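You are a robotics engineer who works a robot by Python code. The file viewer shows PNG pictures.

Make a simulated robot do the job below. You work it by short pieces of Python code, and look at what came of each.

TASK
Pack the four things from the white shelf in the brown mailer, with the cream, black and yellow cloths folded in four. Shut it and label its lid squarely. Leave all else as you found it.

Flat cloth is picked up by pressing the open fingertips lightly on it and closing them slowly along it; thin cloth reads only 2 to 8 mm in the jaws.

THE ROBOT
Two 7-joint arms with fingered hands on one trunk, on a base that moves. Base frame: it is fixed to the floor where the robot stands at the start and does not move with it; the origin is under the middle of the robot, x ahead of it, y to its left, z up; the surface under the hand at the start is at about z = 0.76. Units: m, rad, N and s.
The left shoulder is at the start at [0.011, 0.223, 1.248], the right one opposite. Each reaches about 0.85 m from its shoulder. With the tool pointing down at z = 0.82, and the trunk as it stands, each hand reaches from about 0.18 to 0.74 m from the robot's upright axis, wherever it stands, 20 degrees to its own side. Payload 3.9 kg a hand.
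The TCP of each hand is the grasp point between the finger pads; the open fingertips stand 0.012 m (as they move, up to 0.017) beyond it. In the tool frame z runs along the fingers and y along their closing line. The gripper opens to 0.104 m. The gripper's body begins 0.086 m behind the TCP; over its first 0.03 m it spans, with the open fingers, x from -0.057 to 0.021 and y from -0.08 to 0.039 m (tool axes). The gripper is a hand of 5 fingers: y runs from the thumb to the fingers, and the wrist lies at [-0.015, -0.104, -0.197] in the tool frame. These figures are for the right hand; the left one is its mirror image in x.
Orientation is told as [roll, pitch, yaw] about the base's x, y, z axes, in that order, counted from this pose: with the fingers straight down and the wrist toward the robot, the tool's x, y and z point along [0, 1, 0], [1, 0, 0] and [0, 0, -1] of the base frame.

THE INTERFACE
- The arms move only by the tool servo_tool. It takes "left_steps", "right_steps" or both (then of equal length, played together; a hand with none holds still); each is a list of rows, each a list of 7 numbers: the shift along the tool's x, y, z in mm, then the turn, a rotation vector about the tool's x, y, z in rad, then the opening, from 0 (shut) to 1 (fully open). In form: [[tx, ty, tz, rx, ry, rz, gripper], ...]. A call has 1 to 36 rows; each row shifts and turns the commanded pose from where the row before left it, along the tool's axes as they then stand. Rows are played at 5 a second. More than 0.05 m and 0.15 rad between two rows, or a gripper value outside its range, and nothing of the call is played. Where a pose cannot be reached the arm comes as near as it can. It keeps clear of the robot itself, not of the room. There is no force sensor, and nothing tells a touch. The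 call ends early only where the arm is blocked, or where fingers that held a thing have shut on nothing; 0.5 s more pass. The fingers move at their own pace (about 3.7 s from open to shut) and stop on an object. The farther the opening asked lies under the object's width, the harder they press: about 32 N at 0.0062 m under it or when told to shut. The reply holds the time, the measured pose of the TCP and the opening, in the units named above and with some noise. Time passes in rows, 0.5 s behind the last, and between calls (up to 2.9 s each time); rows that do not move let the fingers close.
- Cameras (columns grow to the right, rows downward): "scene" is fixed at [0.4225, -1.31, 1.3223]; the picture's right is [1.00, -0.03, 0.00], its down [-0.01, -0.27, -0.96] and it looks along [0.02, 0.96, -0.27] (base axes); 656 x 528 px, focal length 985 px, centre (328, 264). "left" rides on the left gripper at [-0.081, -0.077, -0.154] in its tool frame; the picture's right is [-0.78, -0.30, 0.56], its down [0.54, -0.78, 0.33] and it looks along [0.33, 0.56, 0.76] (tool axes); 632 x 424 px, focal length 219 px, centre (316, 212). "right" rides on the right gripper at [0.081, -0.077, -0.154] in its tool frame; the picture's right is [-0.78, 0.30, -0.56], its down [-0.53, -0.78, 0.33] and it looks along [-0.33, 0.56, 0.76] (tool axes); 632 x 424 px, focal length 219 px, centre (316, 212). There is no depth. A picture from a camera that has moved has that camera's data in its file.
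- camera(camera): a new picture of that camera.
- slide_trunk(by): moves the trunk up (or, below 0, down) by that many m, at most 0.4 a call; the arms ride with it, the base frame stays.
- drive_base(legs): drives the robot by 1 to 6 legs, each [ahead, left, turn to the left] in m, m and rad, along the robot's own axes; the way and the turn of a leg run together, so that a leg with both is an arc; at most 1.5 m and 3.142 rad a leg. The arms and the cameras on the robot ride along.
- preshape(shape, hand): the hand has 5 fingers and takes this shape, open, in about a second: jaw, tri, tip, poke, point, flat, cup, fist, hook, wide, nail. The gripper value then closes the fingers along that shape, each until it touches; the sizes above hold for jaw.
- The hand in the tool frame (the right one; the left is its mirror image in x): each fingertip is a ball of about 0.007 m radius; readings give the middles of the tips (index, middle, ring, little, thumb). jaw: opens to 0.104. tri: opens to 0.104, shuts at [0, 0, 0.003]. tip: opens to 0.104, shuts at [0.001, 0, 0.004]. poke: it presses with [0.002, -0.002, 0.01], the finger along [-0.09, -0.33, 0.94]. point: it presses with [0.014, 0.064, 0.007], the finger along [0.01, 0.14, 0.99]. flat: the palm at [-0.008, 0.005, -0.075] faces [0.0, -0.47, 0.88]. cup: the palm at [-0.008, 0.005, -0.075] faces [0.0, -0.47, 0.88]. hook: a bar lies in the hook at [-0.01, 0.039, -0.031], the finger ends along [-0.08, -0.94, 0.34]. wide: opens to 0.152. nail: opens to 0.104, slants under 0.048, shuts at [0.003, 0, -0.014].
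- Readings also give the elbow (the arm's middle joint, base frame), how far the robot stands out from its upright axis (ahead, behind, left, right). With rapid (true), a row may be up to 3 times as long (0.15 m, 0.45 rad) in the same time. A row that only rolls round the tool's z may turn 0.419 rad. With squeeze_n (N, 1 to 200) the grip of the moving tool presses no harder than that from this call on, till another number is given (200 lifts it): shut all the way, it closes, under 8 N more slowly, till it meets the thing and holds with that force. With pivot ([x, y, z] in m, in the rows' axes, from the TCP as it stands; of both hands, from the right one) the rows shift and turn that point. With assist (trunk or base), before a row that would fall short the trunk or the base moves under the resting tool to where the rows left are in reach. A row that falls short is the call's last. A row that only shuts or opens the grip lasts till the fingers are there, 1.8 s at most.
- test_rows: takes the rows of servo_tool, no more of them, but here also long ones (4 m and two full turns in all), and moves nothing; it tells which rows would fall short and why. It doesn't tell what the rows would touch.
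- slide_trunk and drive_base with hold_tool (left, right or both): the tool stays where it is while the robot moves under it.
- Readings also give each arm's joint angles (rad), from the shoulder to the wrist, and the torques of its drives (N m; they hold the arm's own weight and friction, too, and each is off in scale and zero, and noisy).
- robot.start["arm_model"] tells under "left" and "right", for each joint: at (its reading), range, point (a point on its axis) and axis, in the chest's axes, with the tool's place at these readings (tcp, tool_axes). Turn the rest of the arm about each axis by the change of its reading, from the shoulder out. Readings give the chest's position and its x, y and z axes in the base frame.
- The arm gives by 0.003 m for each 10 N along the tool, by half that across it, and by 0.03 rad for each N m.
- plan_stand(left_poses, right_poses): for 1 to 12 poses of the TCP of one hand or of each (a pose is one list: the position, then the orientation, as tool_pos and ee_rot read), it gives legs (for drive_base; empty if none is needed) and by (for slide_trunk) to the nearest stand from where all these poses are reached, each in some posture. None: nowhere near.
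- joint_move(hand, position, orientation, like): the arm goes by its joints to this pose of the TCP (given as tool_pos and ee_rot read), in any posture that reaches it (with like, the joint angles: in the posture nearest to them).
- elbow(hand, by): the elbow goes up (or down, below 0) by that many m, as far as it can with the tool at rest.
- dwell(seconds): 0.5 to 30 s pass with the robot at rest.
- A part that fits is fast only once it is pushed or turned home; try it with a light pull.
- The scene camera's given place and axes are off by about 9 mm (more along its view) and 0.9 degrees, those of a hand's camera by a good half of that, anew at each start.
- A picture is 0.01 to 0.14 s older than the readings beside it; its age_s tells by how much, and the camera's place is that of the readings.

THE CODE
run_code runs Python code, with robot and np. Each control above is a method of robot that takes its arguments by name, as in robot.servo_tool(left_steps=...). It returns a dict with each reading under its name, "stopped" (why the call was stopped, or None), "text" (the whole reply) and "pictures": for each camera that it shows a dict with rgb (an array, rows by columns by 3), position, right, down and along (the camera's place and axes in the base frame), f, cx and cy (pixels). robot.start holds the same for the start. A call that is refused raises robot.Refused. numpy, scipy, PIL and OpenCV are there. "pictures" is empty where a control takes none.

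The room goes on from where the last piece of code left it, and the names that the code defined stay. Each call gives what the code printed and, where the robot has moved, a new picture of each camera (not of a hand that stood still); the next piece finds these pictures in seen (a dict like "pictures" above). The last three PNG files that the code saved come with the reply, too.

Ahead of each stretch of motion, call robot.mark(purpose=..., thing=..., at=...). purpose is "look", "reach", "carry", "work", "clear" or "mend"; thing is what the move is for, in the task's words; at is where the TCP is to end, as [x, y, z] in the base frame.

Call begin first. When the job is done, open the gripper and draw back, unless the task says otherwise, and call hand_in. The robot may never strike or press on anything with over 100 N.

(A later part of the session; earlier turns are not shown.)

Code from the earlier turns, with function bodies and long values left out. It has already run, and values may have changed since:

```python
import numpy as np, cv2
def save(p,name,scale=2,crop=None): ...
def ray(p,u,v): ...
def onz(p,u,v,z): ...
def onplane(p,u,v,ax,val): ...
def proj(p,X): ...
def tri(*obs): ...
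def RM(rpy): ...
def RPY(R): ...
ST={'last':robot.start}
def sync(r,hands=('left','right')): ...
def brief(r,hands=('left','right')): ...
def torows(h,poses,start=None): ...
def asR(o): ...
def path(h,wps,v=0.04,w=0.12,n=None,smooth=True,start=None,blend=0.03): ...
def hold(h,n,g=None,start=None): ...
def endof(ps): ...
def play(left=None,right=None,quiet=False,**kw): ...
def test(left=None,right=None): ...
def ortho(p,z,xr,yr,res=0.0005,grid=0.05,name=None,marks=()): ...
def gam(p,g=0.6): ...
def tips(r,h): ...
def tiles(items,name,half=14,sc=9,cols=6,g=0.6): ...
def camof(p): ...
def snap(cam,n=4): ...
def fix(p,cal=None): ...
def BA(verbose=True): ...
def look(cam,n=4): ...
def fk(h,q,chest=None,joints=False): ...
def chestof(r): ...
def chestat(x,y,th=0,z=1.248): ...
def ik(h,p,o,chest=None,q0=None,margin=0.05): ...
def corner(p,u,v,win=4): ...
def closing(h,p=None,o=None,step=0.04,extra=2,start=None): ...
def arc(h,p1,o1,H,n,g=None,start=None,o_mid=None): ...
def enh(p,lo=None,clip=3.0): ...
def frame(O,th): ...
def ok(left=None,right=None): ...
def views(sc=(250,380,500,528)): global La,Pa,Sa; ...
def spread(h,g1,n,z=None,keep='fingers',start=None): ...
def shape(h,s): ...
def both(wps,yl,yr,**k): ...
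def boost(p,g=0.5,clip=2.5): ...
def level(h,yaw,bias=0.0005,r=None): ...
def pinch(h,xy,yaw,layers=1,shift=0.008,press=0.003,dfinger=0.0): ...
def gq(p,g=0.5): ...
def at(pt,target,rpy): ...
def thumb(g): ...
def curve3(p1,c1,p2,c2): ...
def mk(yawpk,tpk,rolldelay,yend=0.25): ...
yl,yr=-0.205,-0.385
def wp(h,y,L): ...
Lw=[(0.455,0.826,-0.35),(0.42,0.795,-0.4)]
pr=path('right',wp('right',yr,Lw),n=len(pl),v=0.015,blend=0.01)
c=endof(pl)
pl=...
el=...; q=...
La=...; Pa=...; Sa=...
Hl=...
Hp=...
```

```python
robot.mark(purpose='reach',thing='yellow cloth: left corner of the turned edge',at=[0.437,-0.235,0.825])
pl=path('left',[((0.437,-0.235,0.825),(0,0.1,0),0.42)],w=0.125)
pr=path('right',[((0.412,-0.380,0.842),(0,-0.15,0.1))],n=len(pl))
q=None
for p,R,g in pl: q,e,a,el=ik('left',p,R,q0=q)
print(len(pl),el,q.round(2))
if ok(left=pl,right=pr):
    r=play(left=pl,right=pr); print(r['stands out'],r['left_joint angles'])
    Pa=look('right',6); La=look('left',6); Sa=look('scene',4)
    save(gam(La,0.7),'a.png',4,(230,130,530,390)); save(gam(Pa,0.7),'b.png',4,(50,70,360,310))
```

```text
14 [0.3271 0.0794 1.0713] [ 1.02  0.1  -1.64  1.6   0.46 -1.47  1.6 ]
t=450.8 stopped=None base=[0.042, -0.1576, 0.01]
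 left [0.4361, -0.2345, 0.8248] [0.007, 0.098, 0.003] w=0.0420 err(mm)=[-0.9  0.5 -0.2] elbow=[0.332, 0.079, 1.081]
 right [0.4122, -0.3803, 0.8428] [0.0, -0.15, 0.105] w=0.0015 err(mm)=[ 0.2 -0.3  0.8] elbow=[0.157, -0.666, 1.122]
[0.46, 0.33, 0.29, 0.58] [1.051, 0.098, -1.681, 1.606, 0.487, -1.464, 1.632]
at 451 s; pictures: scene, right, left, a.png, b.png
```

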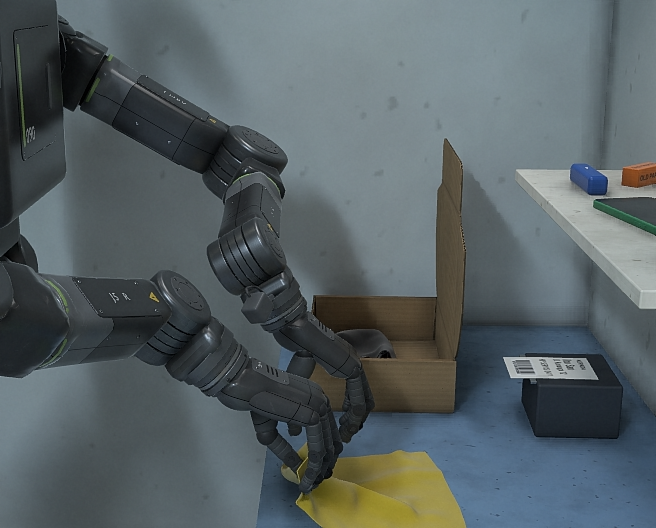

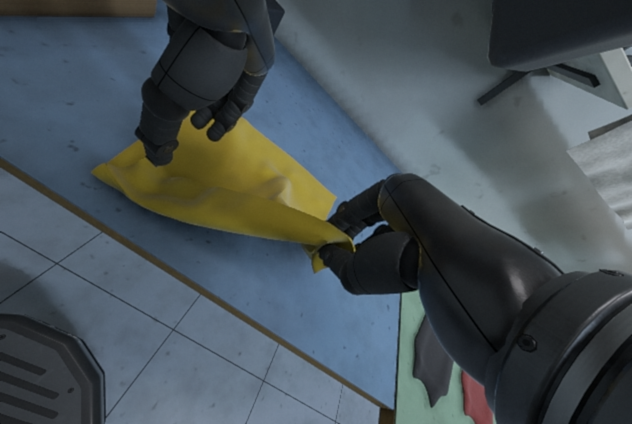

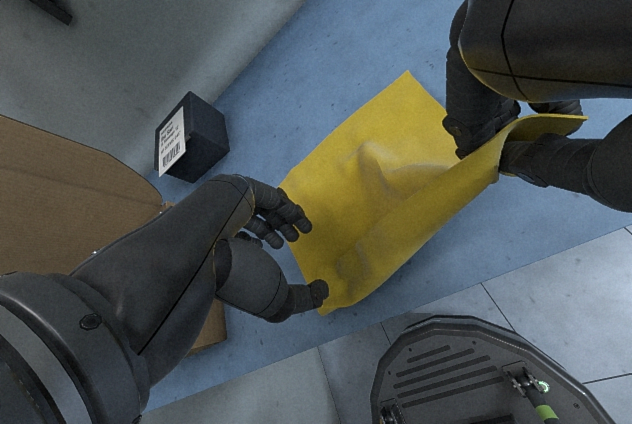

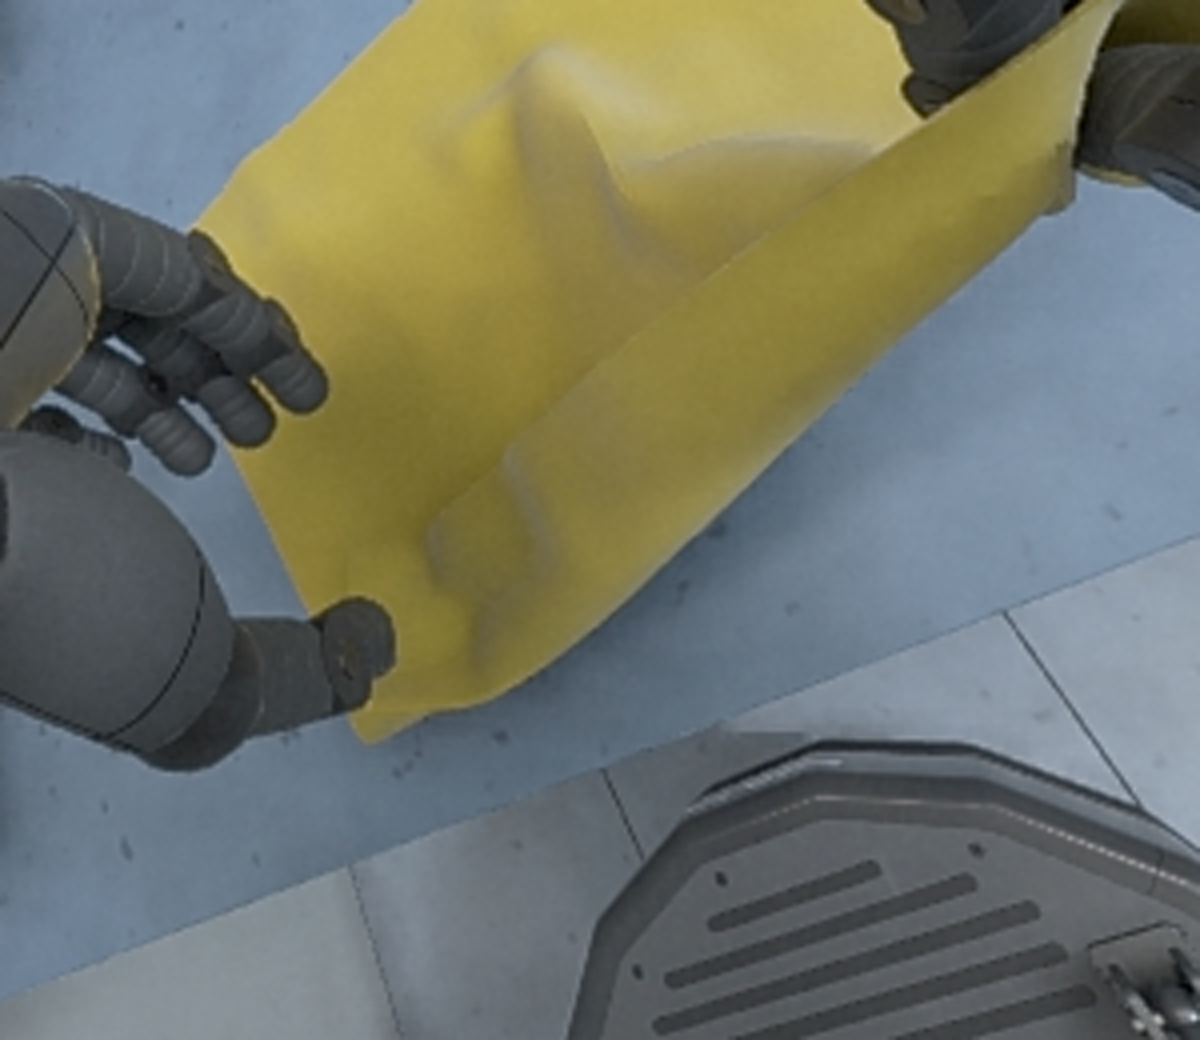

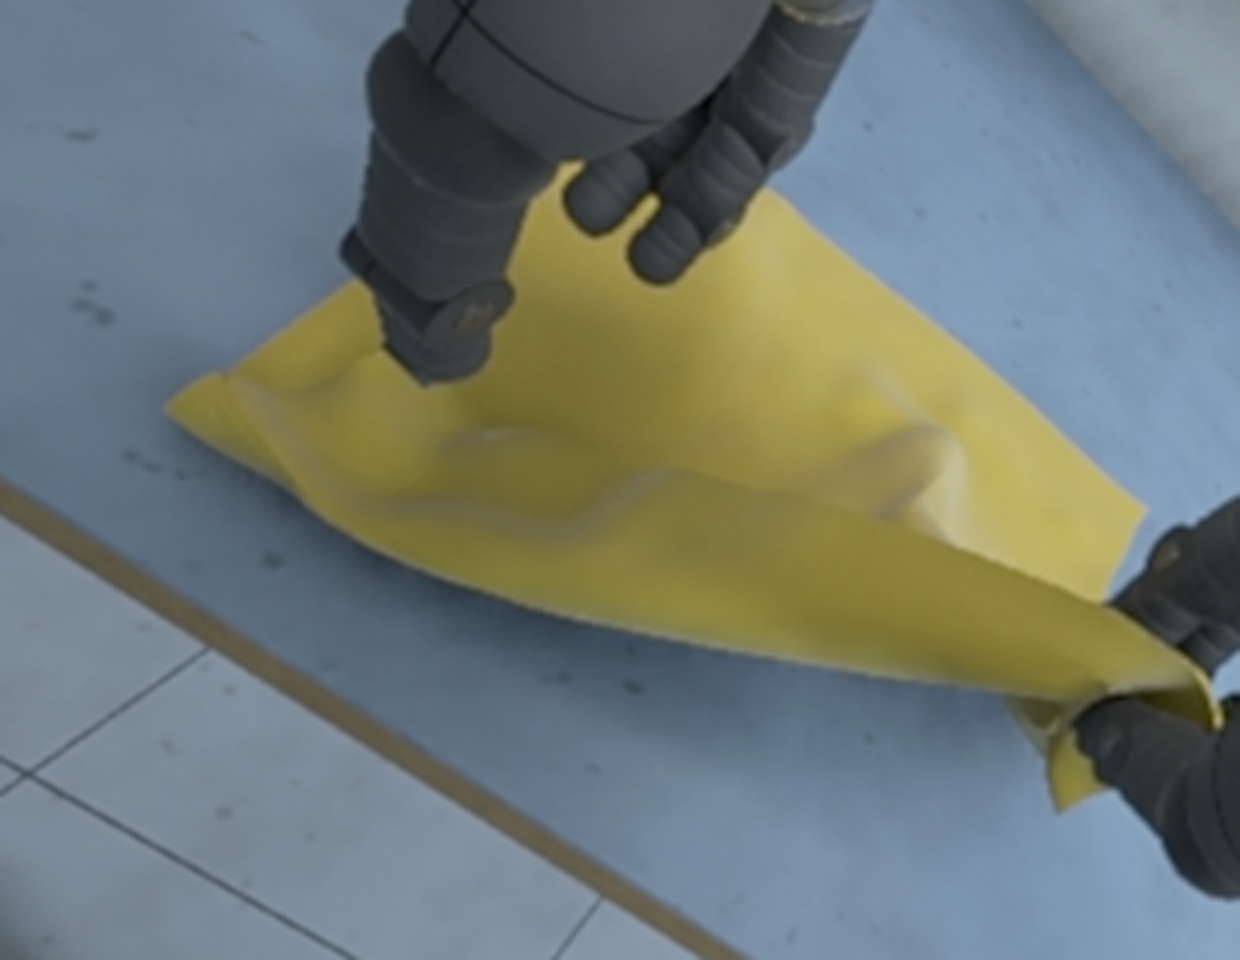

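```python
El=[(230+a/4,130+b/4) for a,b in [(350,560),(395,548),(435,520),(510,445),(640,335),(760,240),(880,150),(1100,0)]]
Ep=[(50+a/4,70+b/4) for a,b in [(420,385),(470,425),(530,428),(670,468),(800,493),(950,540),(1110,605)]]
_=curve3(Pa,Ep,La,El)
print('foldL',tri((La,322.5,316),(Pa,91,172.3)))
print('A',tri((La,408,70),(Pa,336.5,197.5)), 'B',onz(Sa,424.5,451.5,0.761))
save(gam(La,0.9),'a.png',12,(295,235,385,325)); save(gam(Pa,0.9),'b.png',9,(85,135,225,230))
```

```text
(155, 166) [ 0.4366 -0.2129  0.7564] 0.2
(168, 176) [ 0.4372 -0.2265  0.754 ] 0.2
(182, 177) [ 0.4318 -0.2432  0.7777] 0.9
(218, 187) [ 0.4306 -0.2747  0.8012] 0.5
(250, 193) [ 0.4238 -0.3004  0.8316] 1.5
(288, 205) [ 0.4211 -0.3291  0.8522] 0.6
(328, 221) [ 0.417  -0.3576  0.8709] 2.3
foldL (array([ 0.3904, -0.1968,  0.7708]), [array([ 0.6, -0.1]), array([-0.5, -0.7])])
A (array([ 0.5899, -0.4113,  0.7616]), [array([ 0.3, -0.2]), array([-0.2, -0.2])]) B [ 0.5688 -0.1663  0.761 ]
at 451 s; pictures: a.png, b.png
```

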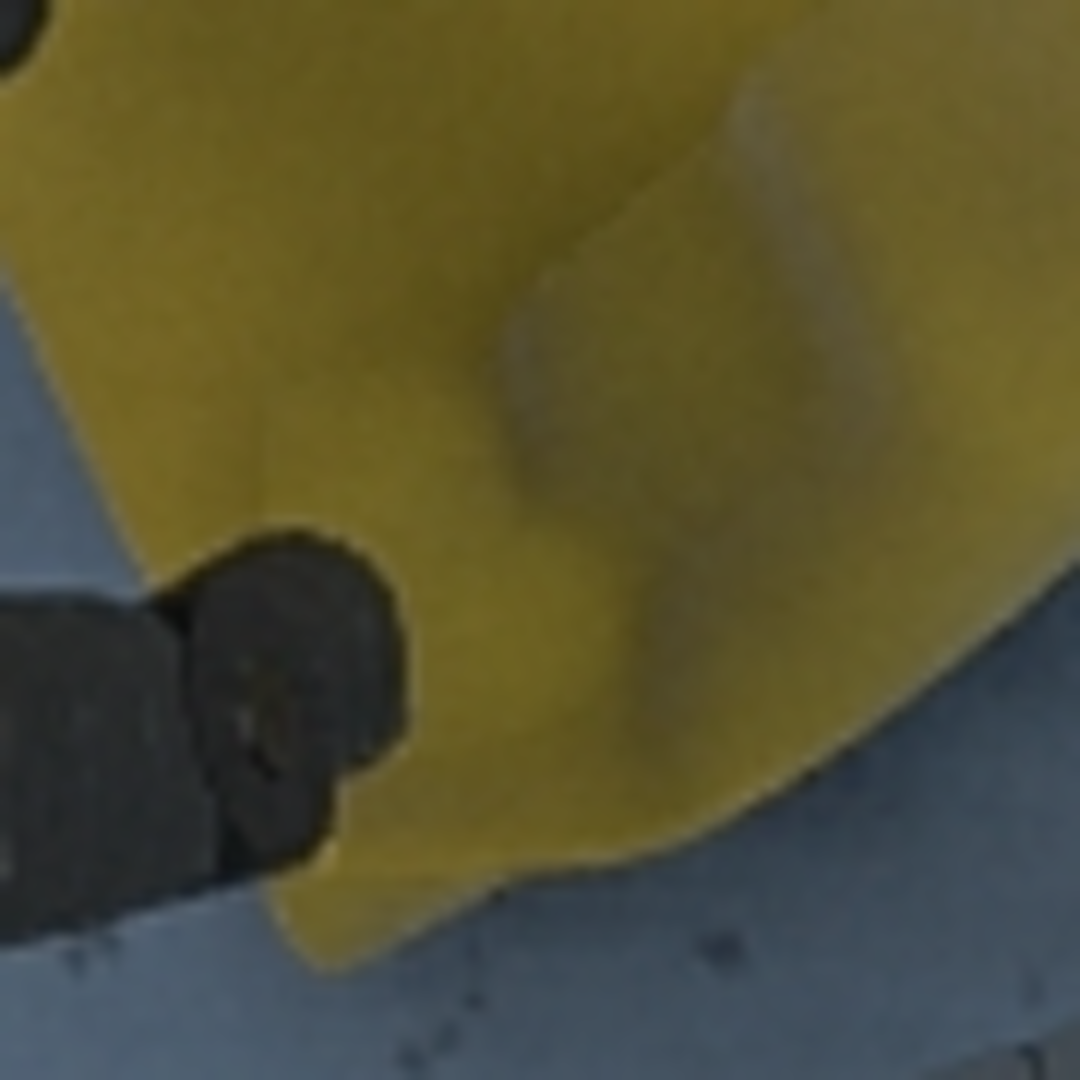

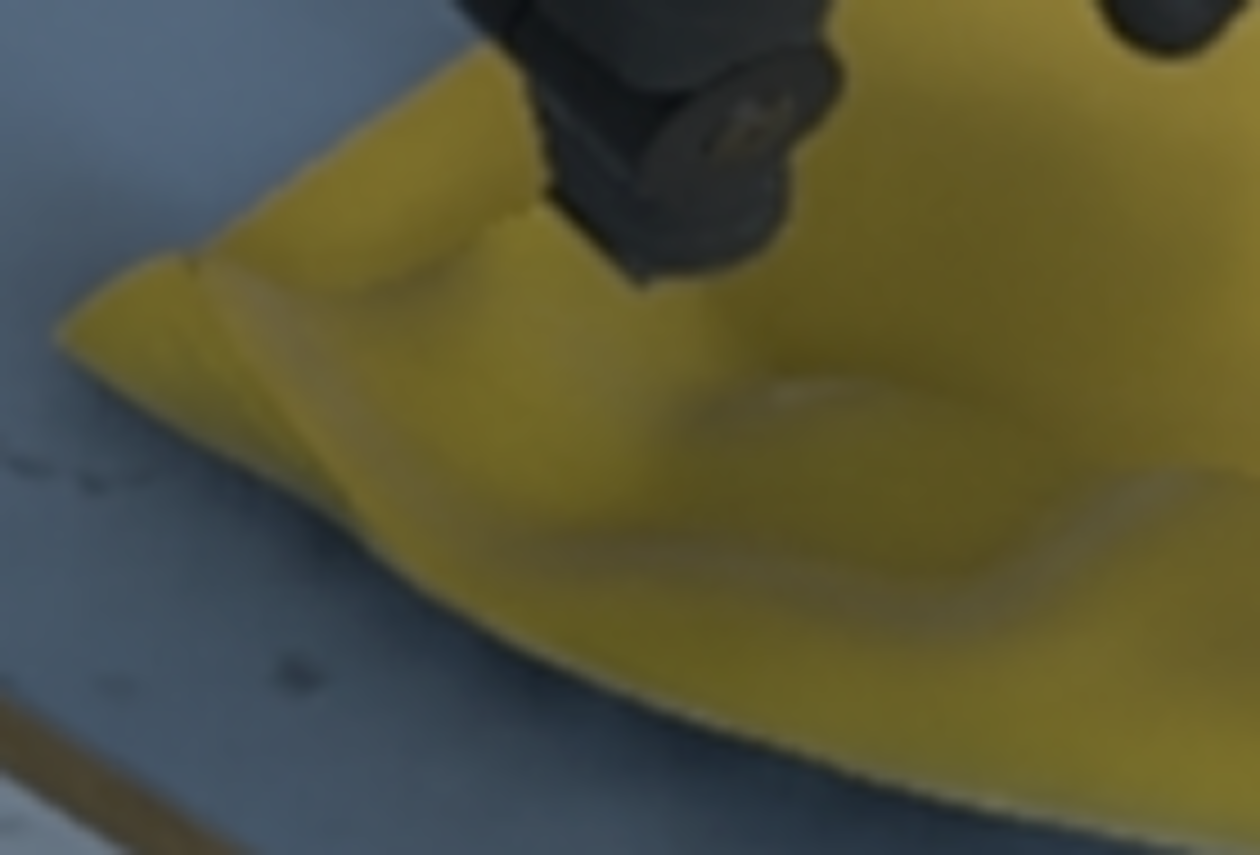

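```python
def mid(g): return np.array([0.011,0.007+0.052*g,0.004])
o=(-0.25,0.2,0); g=0.62
robot.mark(purpose='reach',thing='yellow cloth: left corner of the turned edge',at=list(at(mid(g),(0.419,-0.217,0.772),o).round(3)))
pl=path('left',[(at(mid(g),(0.462,-0.262,0.812),o),o,g),(at(mid(g),(0.458,-0.280,0.7725),o),o,g),(at(mid(g),(0.421,-0.274,0.7715),o),o,g),(at(mid(g),(0.419,-0.217,0.7715),o),o,g)],v=0.011,blend=0.005)
pr=path('right',[((0.412,-0.380,0.838),(0.4,-0.15,0.1))],n=5)
print(len(pl),[p[0].round(3) for p in pl[::3]])
if ok(left=pl,right=pr):
    r=play(left=pl,right=pr); print(tips(r,'left').round(4))
    Pa=look('right',6); La=look('left',6); Sa=look('scene',4)
    save(gam(La,0.7),'a.png',5,(230,170,470,370)); save(gam(Pa,0.7),'b.png',4,(50,70,360,310))
```

```text
18 [array([ 0.435, -0.24 ,  0.825]), array([ 0.426, -0.268,  0.826]), array([ 0.422, -0.283,  0.8  ]), array([ 0.404, -0.287,  0.786]), array([ 0.383, -0.272,  0.786]), array([ 0.382, -0.241,  0.786])]
t=454.9 stopped=None base=[0.042, -0.1576, 0.01]
 left [0.3804, -0.2265, 0.7862] [-0.244, 0.196, 0.005] w=0.0649 err(mm)=[-1.5  0.2  0.4] elbow=[0.294, 0.135, 1.04]
 right [0.4114, -0.3811, 0.8386] [0.403, -0.148, 0.1] w=0.0013 err(mm)=[-0.6 -1.1  0.6] elbow=[0.122, -0.686, 1.147]
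[[ 0.4181 -0.2326  0.7767]
 [ 0.4167 -0.2171  0.7728]
 [ 0.4183 -0.1994  0.7721]
 [ 0.4215 -0.1816  0.7796]
 [ 0.3405 -0.227   0.7912]]
at 455 s; pictures: scene, right, left, a.png, b.png
```

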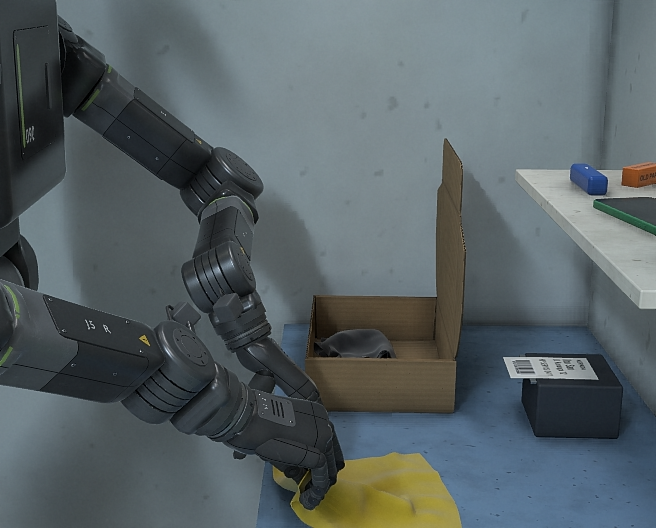

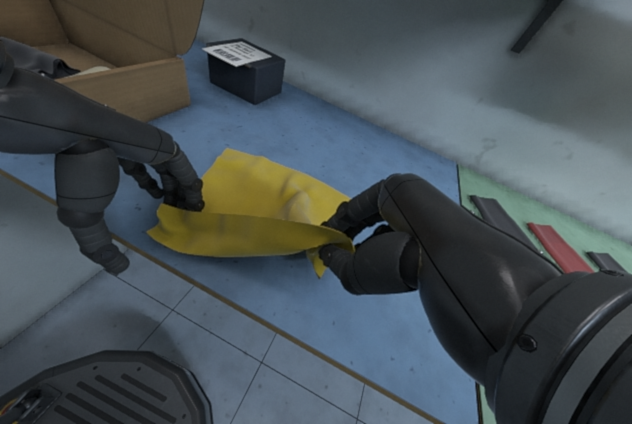

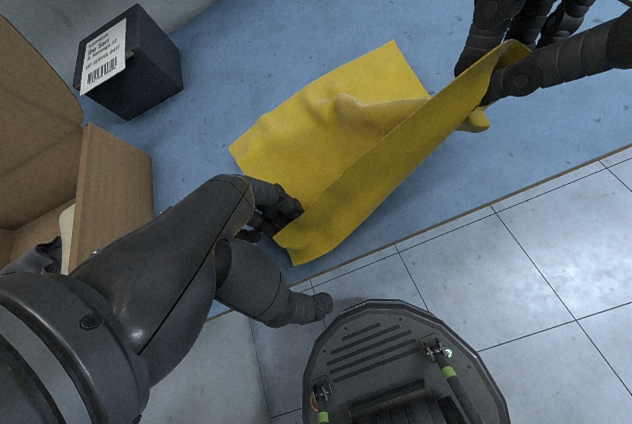

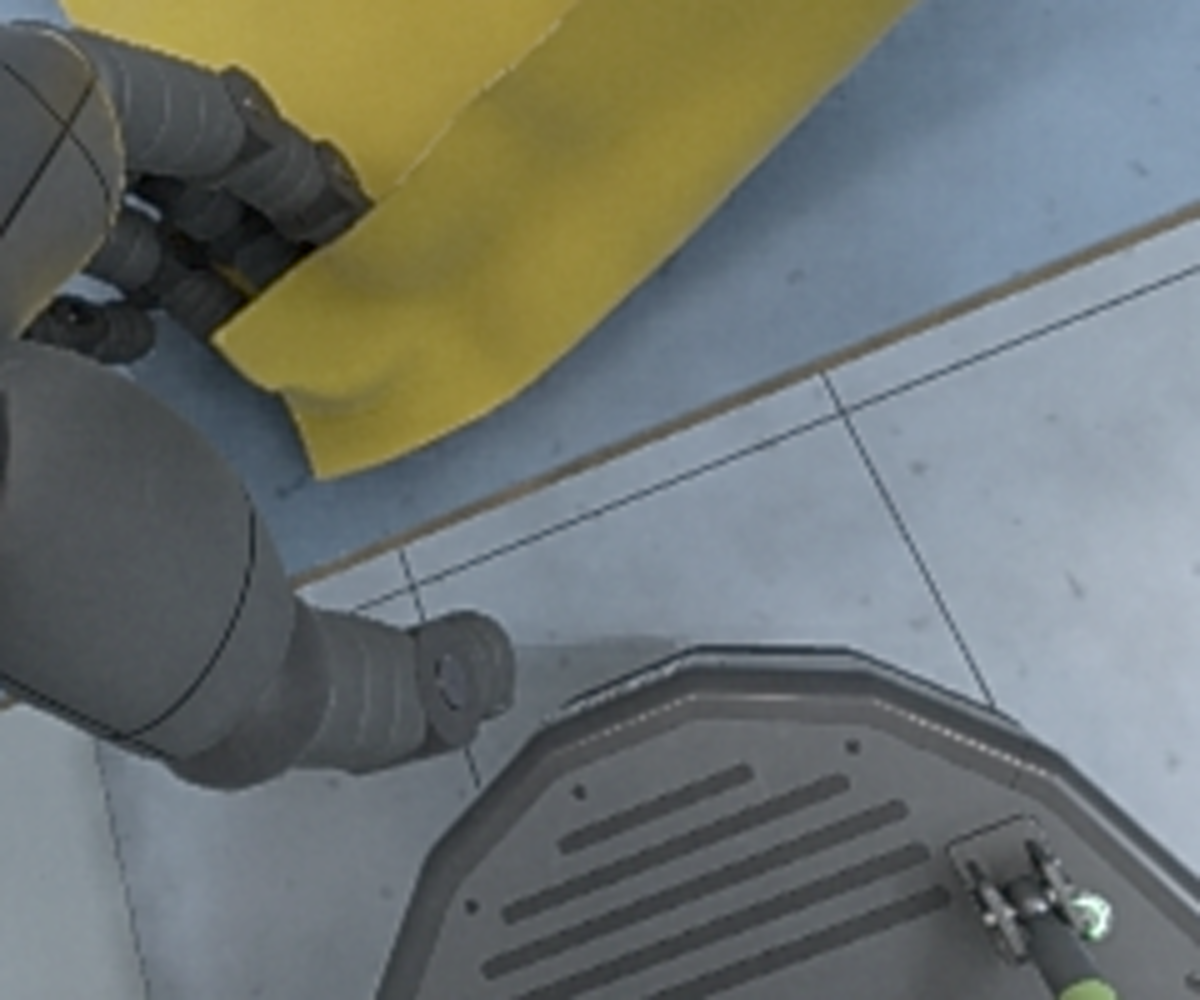

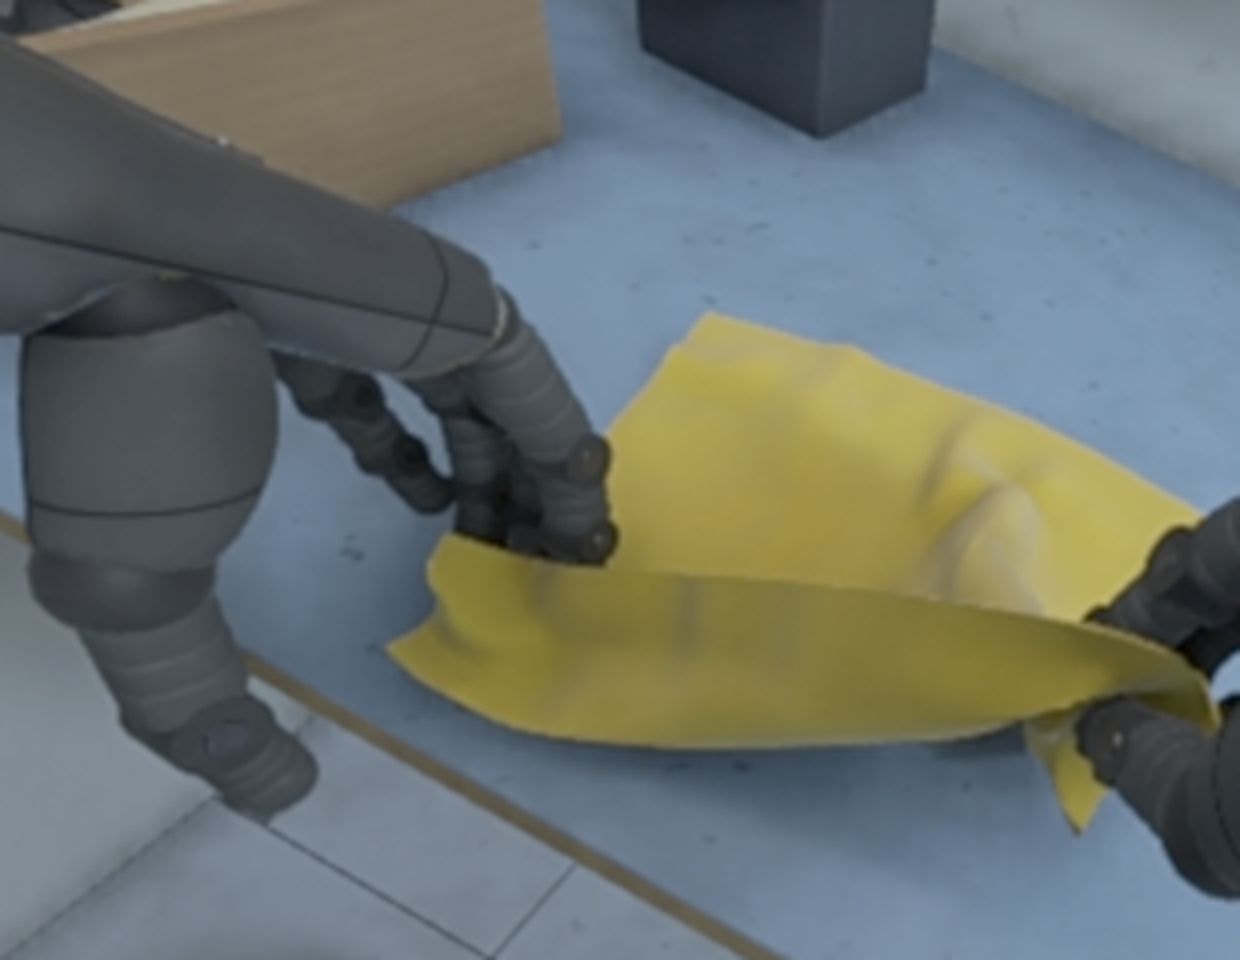

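```python
o1=(-0.15,0.42,0)
gs=np.linspace(0.62,0,13)[1:]; pl=[]
for i,g in enumerate(gs):
    t=min(1,(i+1)/6); R=RM(np.array(o)*(1-t)+np.array(o1)*t)
    pl.append((at(mid(g),(0.419-0.007*t,-0.217,0.7715),R),R,float(g)))
pl+=hold('left',2,start=endof(pl))
if ok(left=pl):
    r=play(left=pl); print(tips(r,'left').round(4),r['right_gripper_width'])
    Pa=look('right',6); La=look('left',6); Sa=look('scene',4)
    save(gam(La,0.7),'a.png',7,(240,170,400,320)); save(gam(Pa,0.7),'b.png',5,(110,110,360,310))
```

```text
t=458.2 stopped=None base=[0.042, -0.1576, 0.01]
 left [0.4069, -0.2274, 0.7798] [-0.148, 0.419, 0.002] w=0.0000 err(mm)=[-1.  -0.1  0.3] elbow=[0.315, 0.106, 1.06]
[[ 0.4093 -0.2352  0.7747]
 [ 0.4054 -0.2158  0.7745]
 [ 0.4053 -0.1995  0.7756]
 [ 0.4112 -0.1821  0.7842]
 [ 0.3987 -0.2271  0.7789]] 0.0013
at 459 s; pictures: scene, left, a.png, b.png
```

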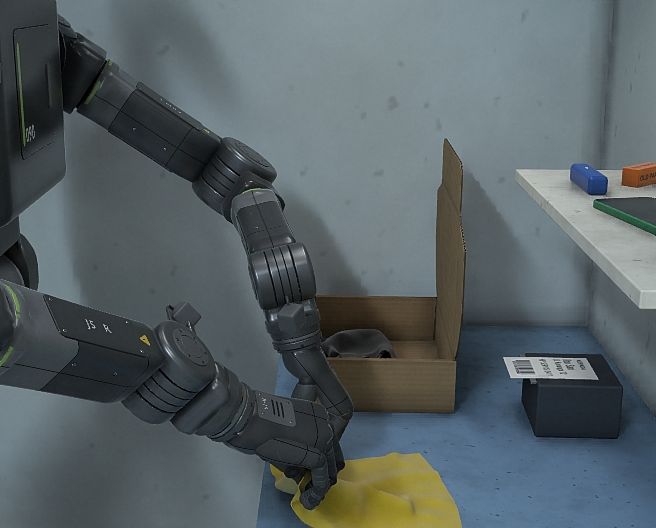

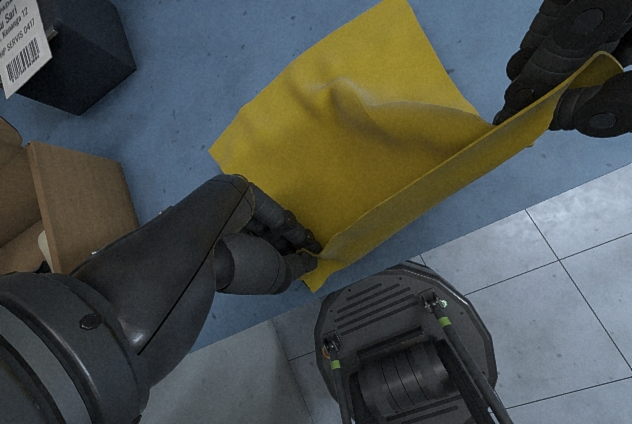

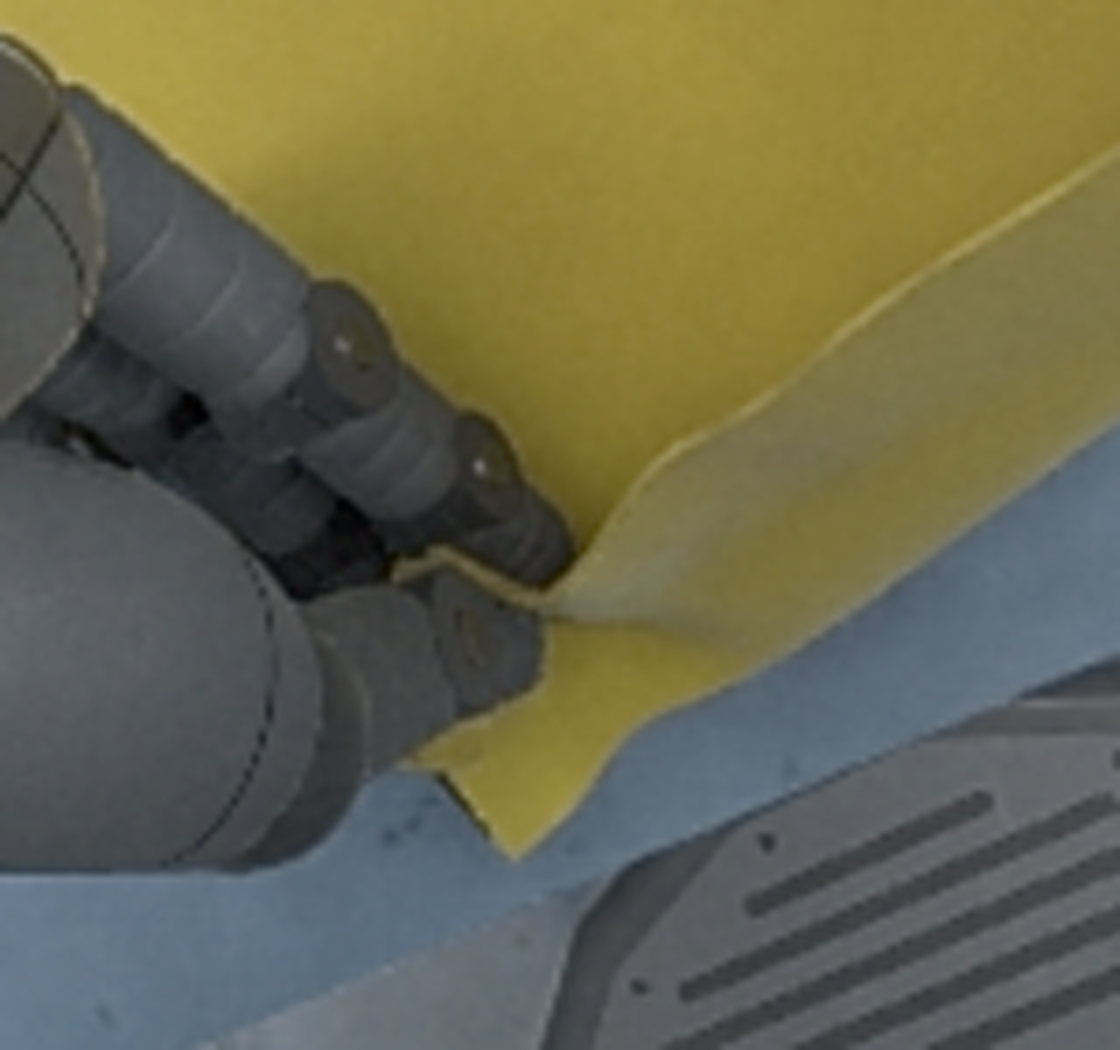

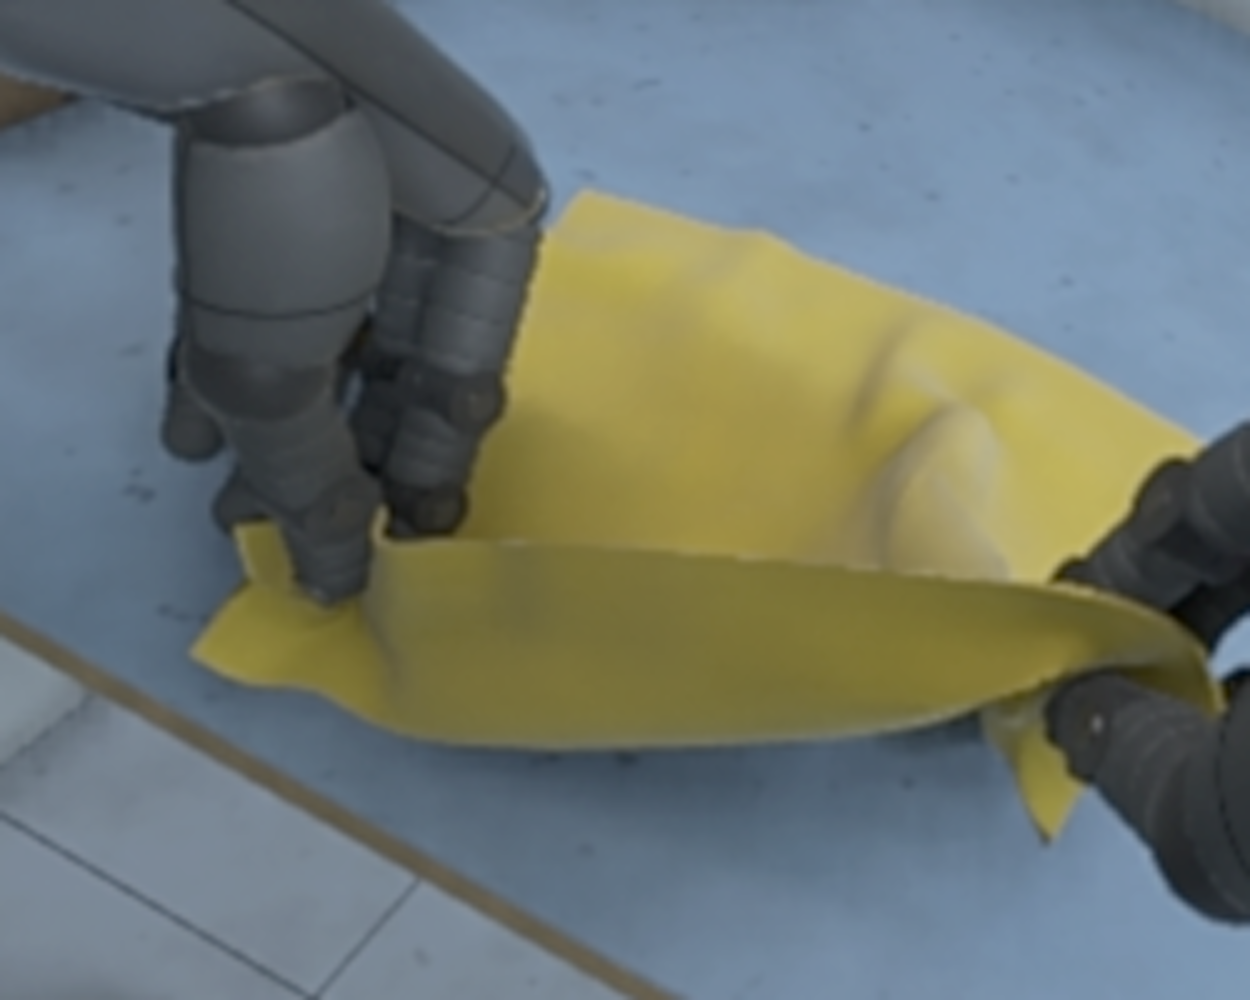

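```python
B=onz(La,208.5,151,0.761); print('B',B.round(4),onz(Sa,419,453.5,0.761).round(4))
robot.mark(purpose='work',thing='yellow cloth: first fold',at=[0.525,-0.198,0.797])
pl=path('left',[((0.435,-0.212,0.812),(-0.2,0.42,0.03)),((0.48,-0.200,0.816),(-0.25,0.42,0.08)),((0.525,-0.198,0.797),(-0.25,0.42,0.1))],v=0.013,blend=0.012)
pr=path('right',[((0.44,-0.384,0.830),(0.25,0.1,0.1)),((0.488,-0.383,0.820),(0.12,0.3,0.1)),((0.535,-0.382,0.797),(0.05,0.45,0.1))],n=len(pl),v=0.013,w=0.5,blend=0.012)
print(len(pl),np.round([np.linalg.norm(a[0]-b[0]) for a,b in zip(pl,pr)],3))
pe=path('left',[((0.575,-0.196,0.785),(-0.25,0.42,0.1))],start=endof(pl))
print(ok(left=pl+pe,right=pr))
```

```text
B [ 0.5615 -0.1686  0.761 ] [ 0.5612 -0.1719  0.761 ]
13 [0.164 0.166 0.169 0.172 0.175 0.177 0.18  0.182 0.183 0.184 0.184 0.184 0.184]
True
at 459 s; pictures: scene
```

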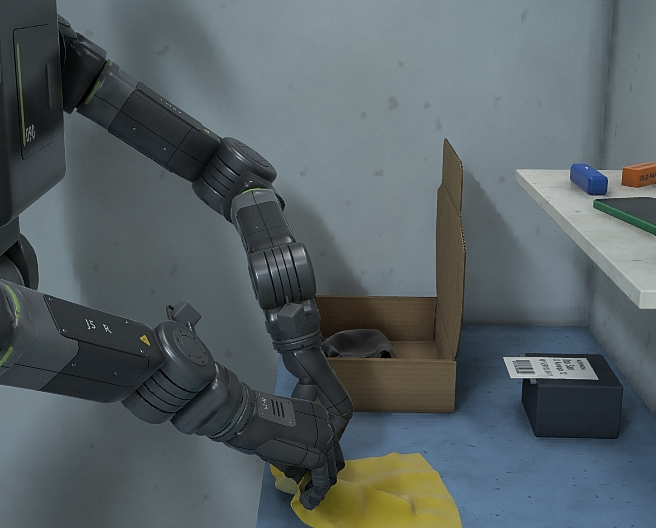

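```python
pl=path('left',[((0.435,-0.214,0.812),(-0.2,0.42,0.03)),((0.48,-0.205,0.816),(-0.25,0.42,0.08)),((0.52,-0.203,0.797),(-0.25,0.42,0.1))],v=0.012,blend=0.012)
pr=path('right',[((0.44,-0.383,0.830),(0.25,0.1,0.1)),((0.488,-0.382,0.820),(0.12,0.3,0.1)),((0.53,-0.381,0.797),(0.05,0.45,0.1))],n=len(pl),v=0.012,w=0.5,blend=0.012)
r=play(left=pl,right=pr)
Pa=look('right',6); La=look('left',6); Sa=look('scene',4)
ortho(gq(La,0.7),0.763,(0.38,0.66),(-0.46,-0.12),res=0.0004,name='a.png'); ortho(gq(Pa,0.7),0.763,(0.38,0.66),(-0.46,-0.12),res=0.0004,name='b.png'); save(gam(Sa,0.7),'c.png',5,(290,400,490,528))
```

```text
t=462.0 stopped=None base=[0.042, -0.1576, 0.01]
 left [0.519, -0.2023, 0.7974] [-0.246, 0.417, 0.099] w=0.0000 err(mm)=[-1.   0.7  0.4] elbow=[0.328, 0.105, 1.079]
 right [0.5304, -0.3812, 0.7975] [0.051, 0.452, 0.105] w=0.0013 err(mm)=[ 0.4 -0.2  0.5] elbow=[0.3, -0.57, 1.145]
at 462 s; pictures: scene, right, left, a.png, b.png, c.png
```

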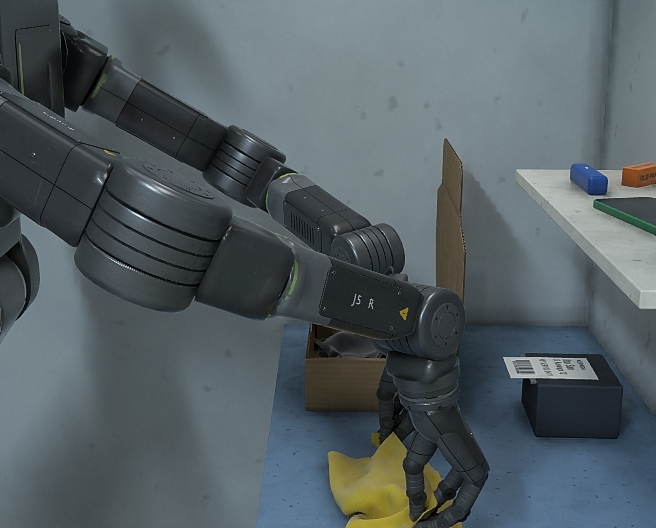

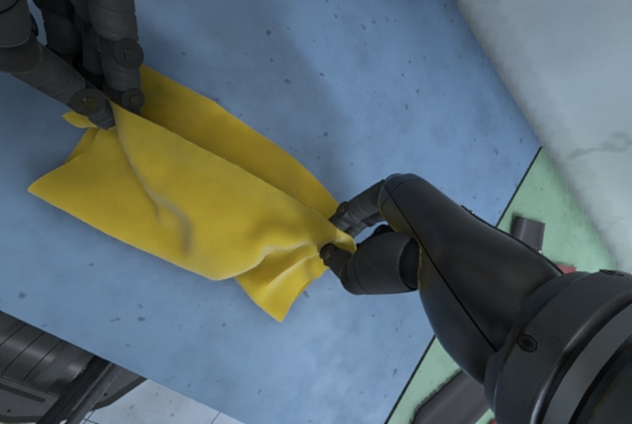

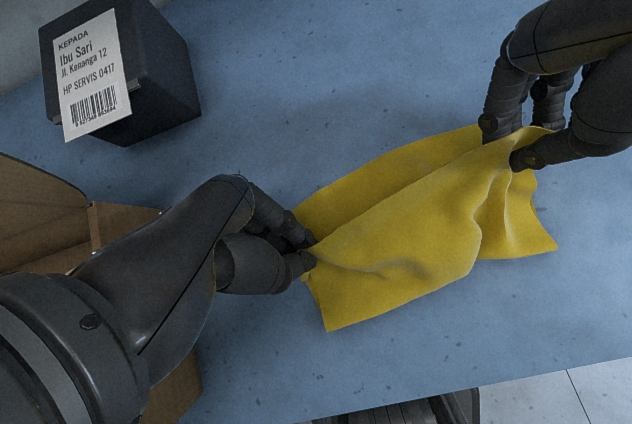

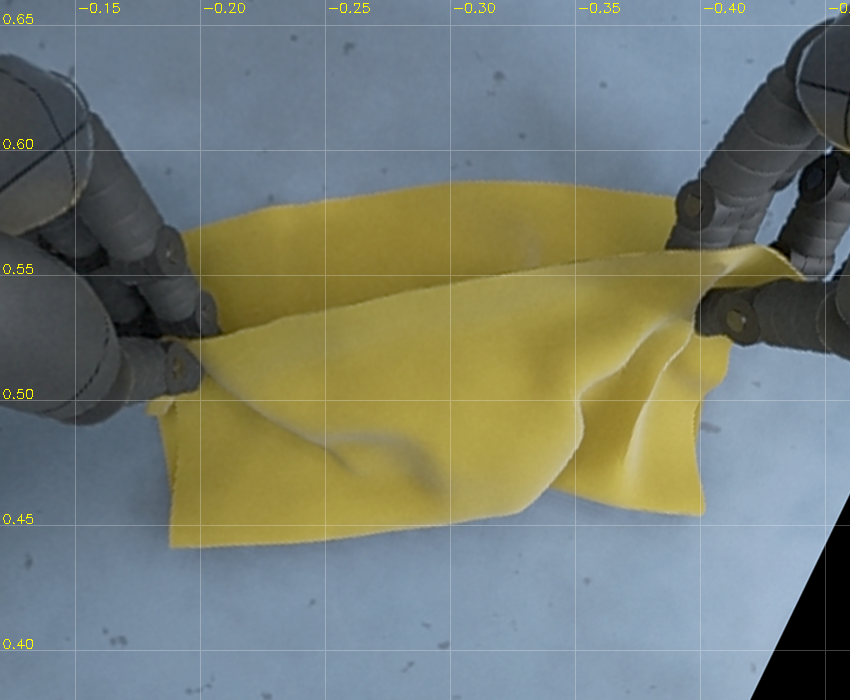

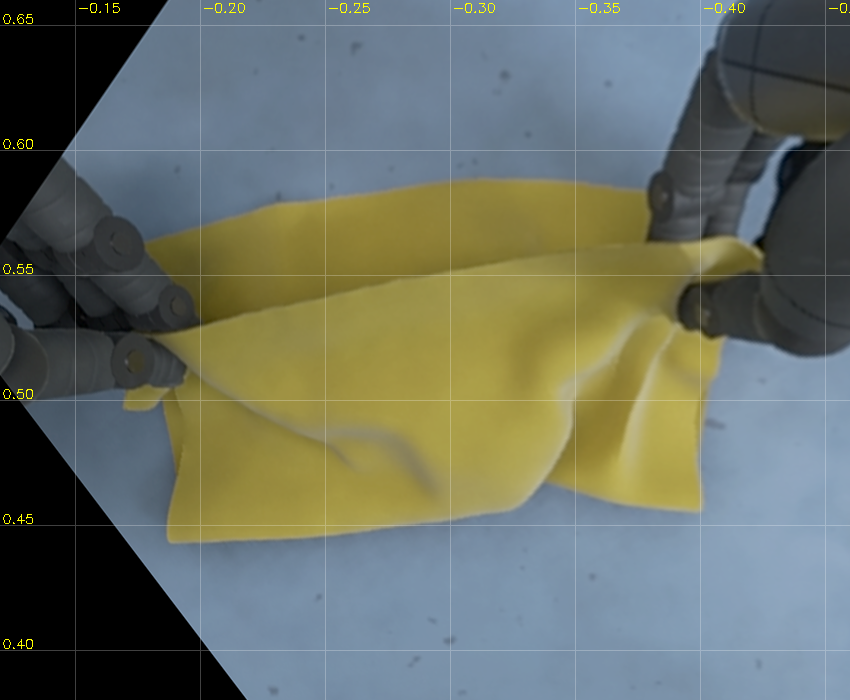

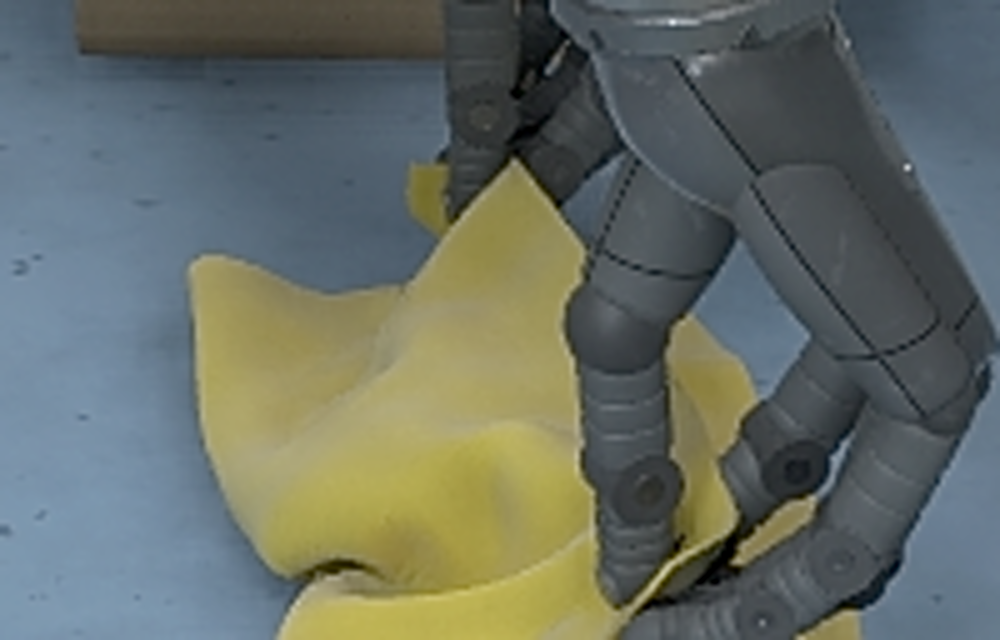

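```python
ol=(-0.2,0.45,0.1); orr=(0.05,0.5,0.1)
robot.mark(purpose='work',thing='yellow cloth: first fold',at=[0.554,-0.199,0.783])
pl=path('left',[((0.554,-0.199,0.784),ol)],n=5); pr=path('right',[((0.552,-0.381,0.783),orr)],n=5)
def midr(g): return mid(g)*np.array([-1,1,1])
fl=pl[-1][0]+RM(ol)@mid(0); fr=pr[-1][0]+RM(orr)@midr(0); print(fl,fr)
for i in range(1,7):
    g=0.055*i
    pl.append((at(mid(g),fl+np.array([0.0042*i,0,0.0003*i]),ol),RM(ol),g)); pr.append((at(midr(g),fr+np.array([0.0058*i,0,0.0003*i]),orr),RM(orr),g))
pl2=path('left',[(pl[-1][0]+np.array([0.004,0,0.035]),(-0.2,0.35,0.1),0.4),((0.52,-0.15,0.885),(-0.1,0.1,-0.1),0.45)],v=0.022,start=endof(pl),blend=0.008)
pr2=path('right',[(pr[-1][0]+np.array([0.004,0,0.035]),(0.05,0.4,0.15),0.4),((0.54,-0.36,0.86),(0,0.1,0.7),0.45)],v=0.022,n=len(pl2),start=endof(pr),blend=0.008)
if ok(left=pl+pl2,right=pr+pr2):
    r=play(left=pl,right=pr)
    robot.mark(purpose='clear',thing='yellow cloth',at=[0.52,-0.15,0.885])
    r=play(left=pl2,right=pr2)
    Pa=look('right',6); La=look('left',6); Sa=look('scene',4)
    ortho(gq(La,0.7),0.765,(0.38,0.66),(-0.46,-0.12),res=0.0004,name='a.png'); ortho(gq(Pa,0.7),0.765,(0.38,0.66),(-0.46,-0.12),res=0.0004,name='b.png'); save(gam(Sa,0.7),'c.png',5,(290,400,490,528))
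```

```text
[ 0.5566 -0.1887  0.7755] [ 0.557  -0.3913  0.7757]
t=465.3 stopped=None base=[0.042, -0.1576, 0.01]
 left [0.5644, -0.1997, 0.794] [-0.196, 0.449, 0.103] w=0.0355 err(mm)=[0.6 0.8 0.7] elbow=[0.337, 0.059, 1.091]
 right [0.572, -0.3827, 0.793] [0.054, 0.497, 0.105] w=0.0351 err(mm)=[ 0.2 -0.2 -0. ] elbow=[0.323, -0.529, 1.135]
t=467.4 stopped=None base=[0.042, -0.1576, 0.01]
 left [0.5192, -0.1495, 0.8856] [-0.094, 0.099, -0.096] w=0.0464 err(mm)=[-0.8  0.5  0.6] elbow=[0.335, 0.176, 1.13]
 right [0.5398, -0.3597, 0.8602] [0.0, 0.103, 0.703] w=0.0458 err(mm)=[-0.2  0.3  0.2] elbow=[0.269, -0.614, 1.166]
at 467 s; pictures: scene, right, left, a.png, b.png, c.png
```

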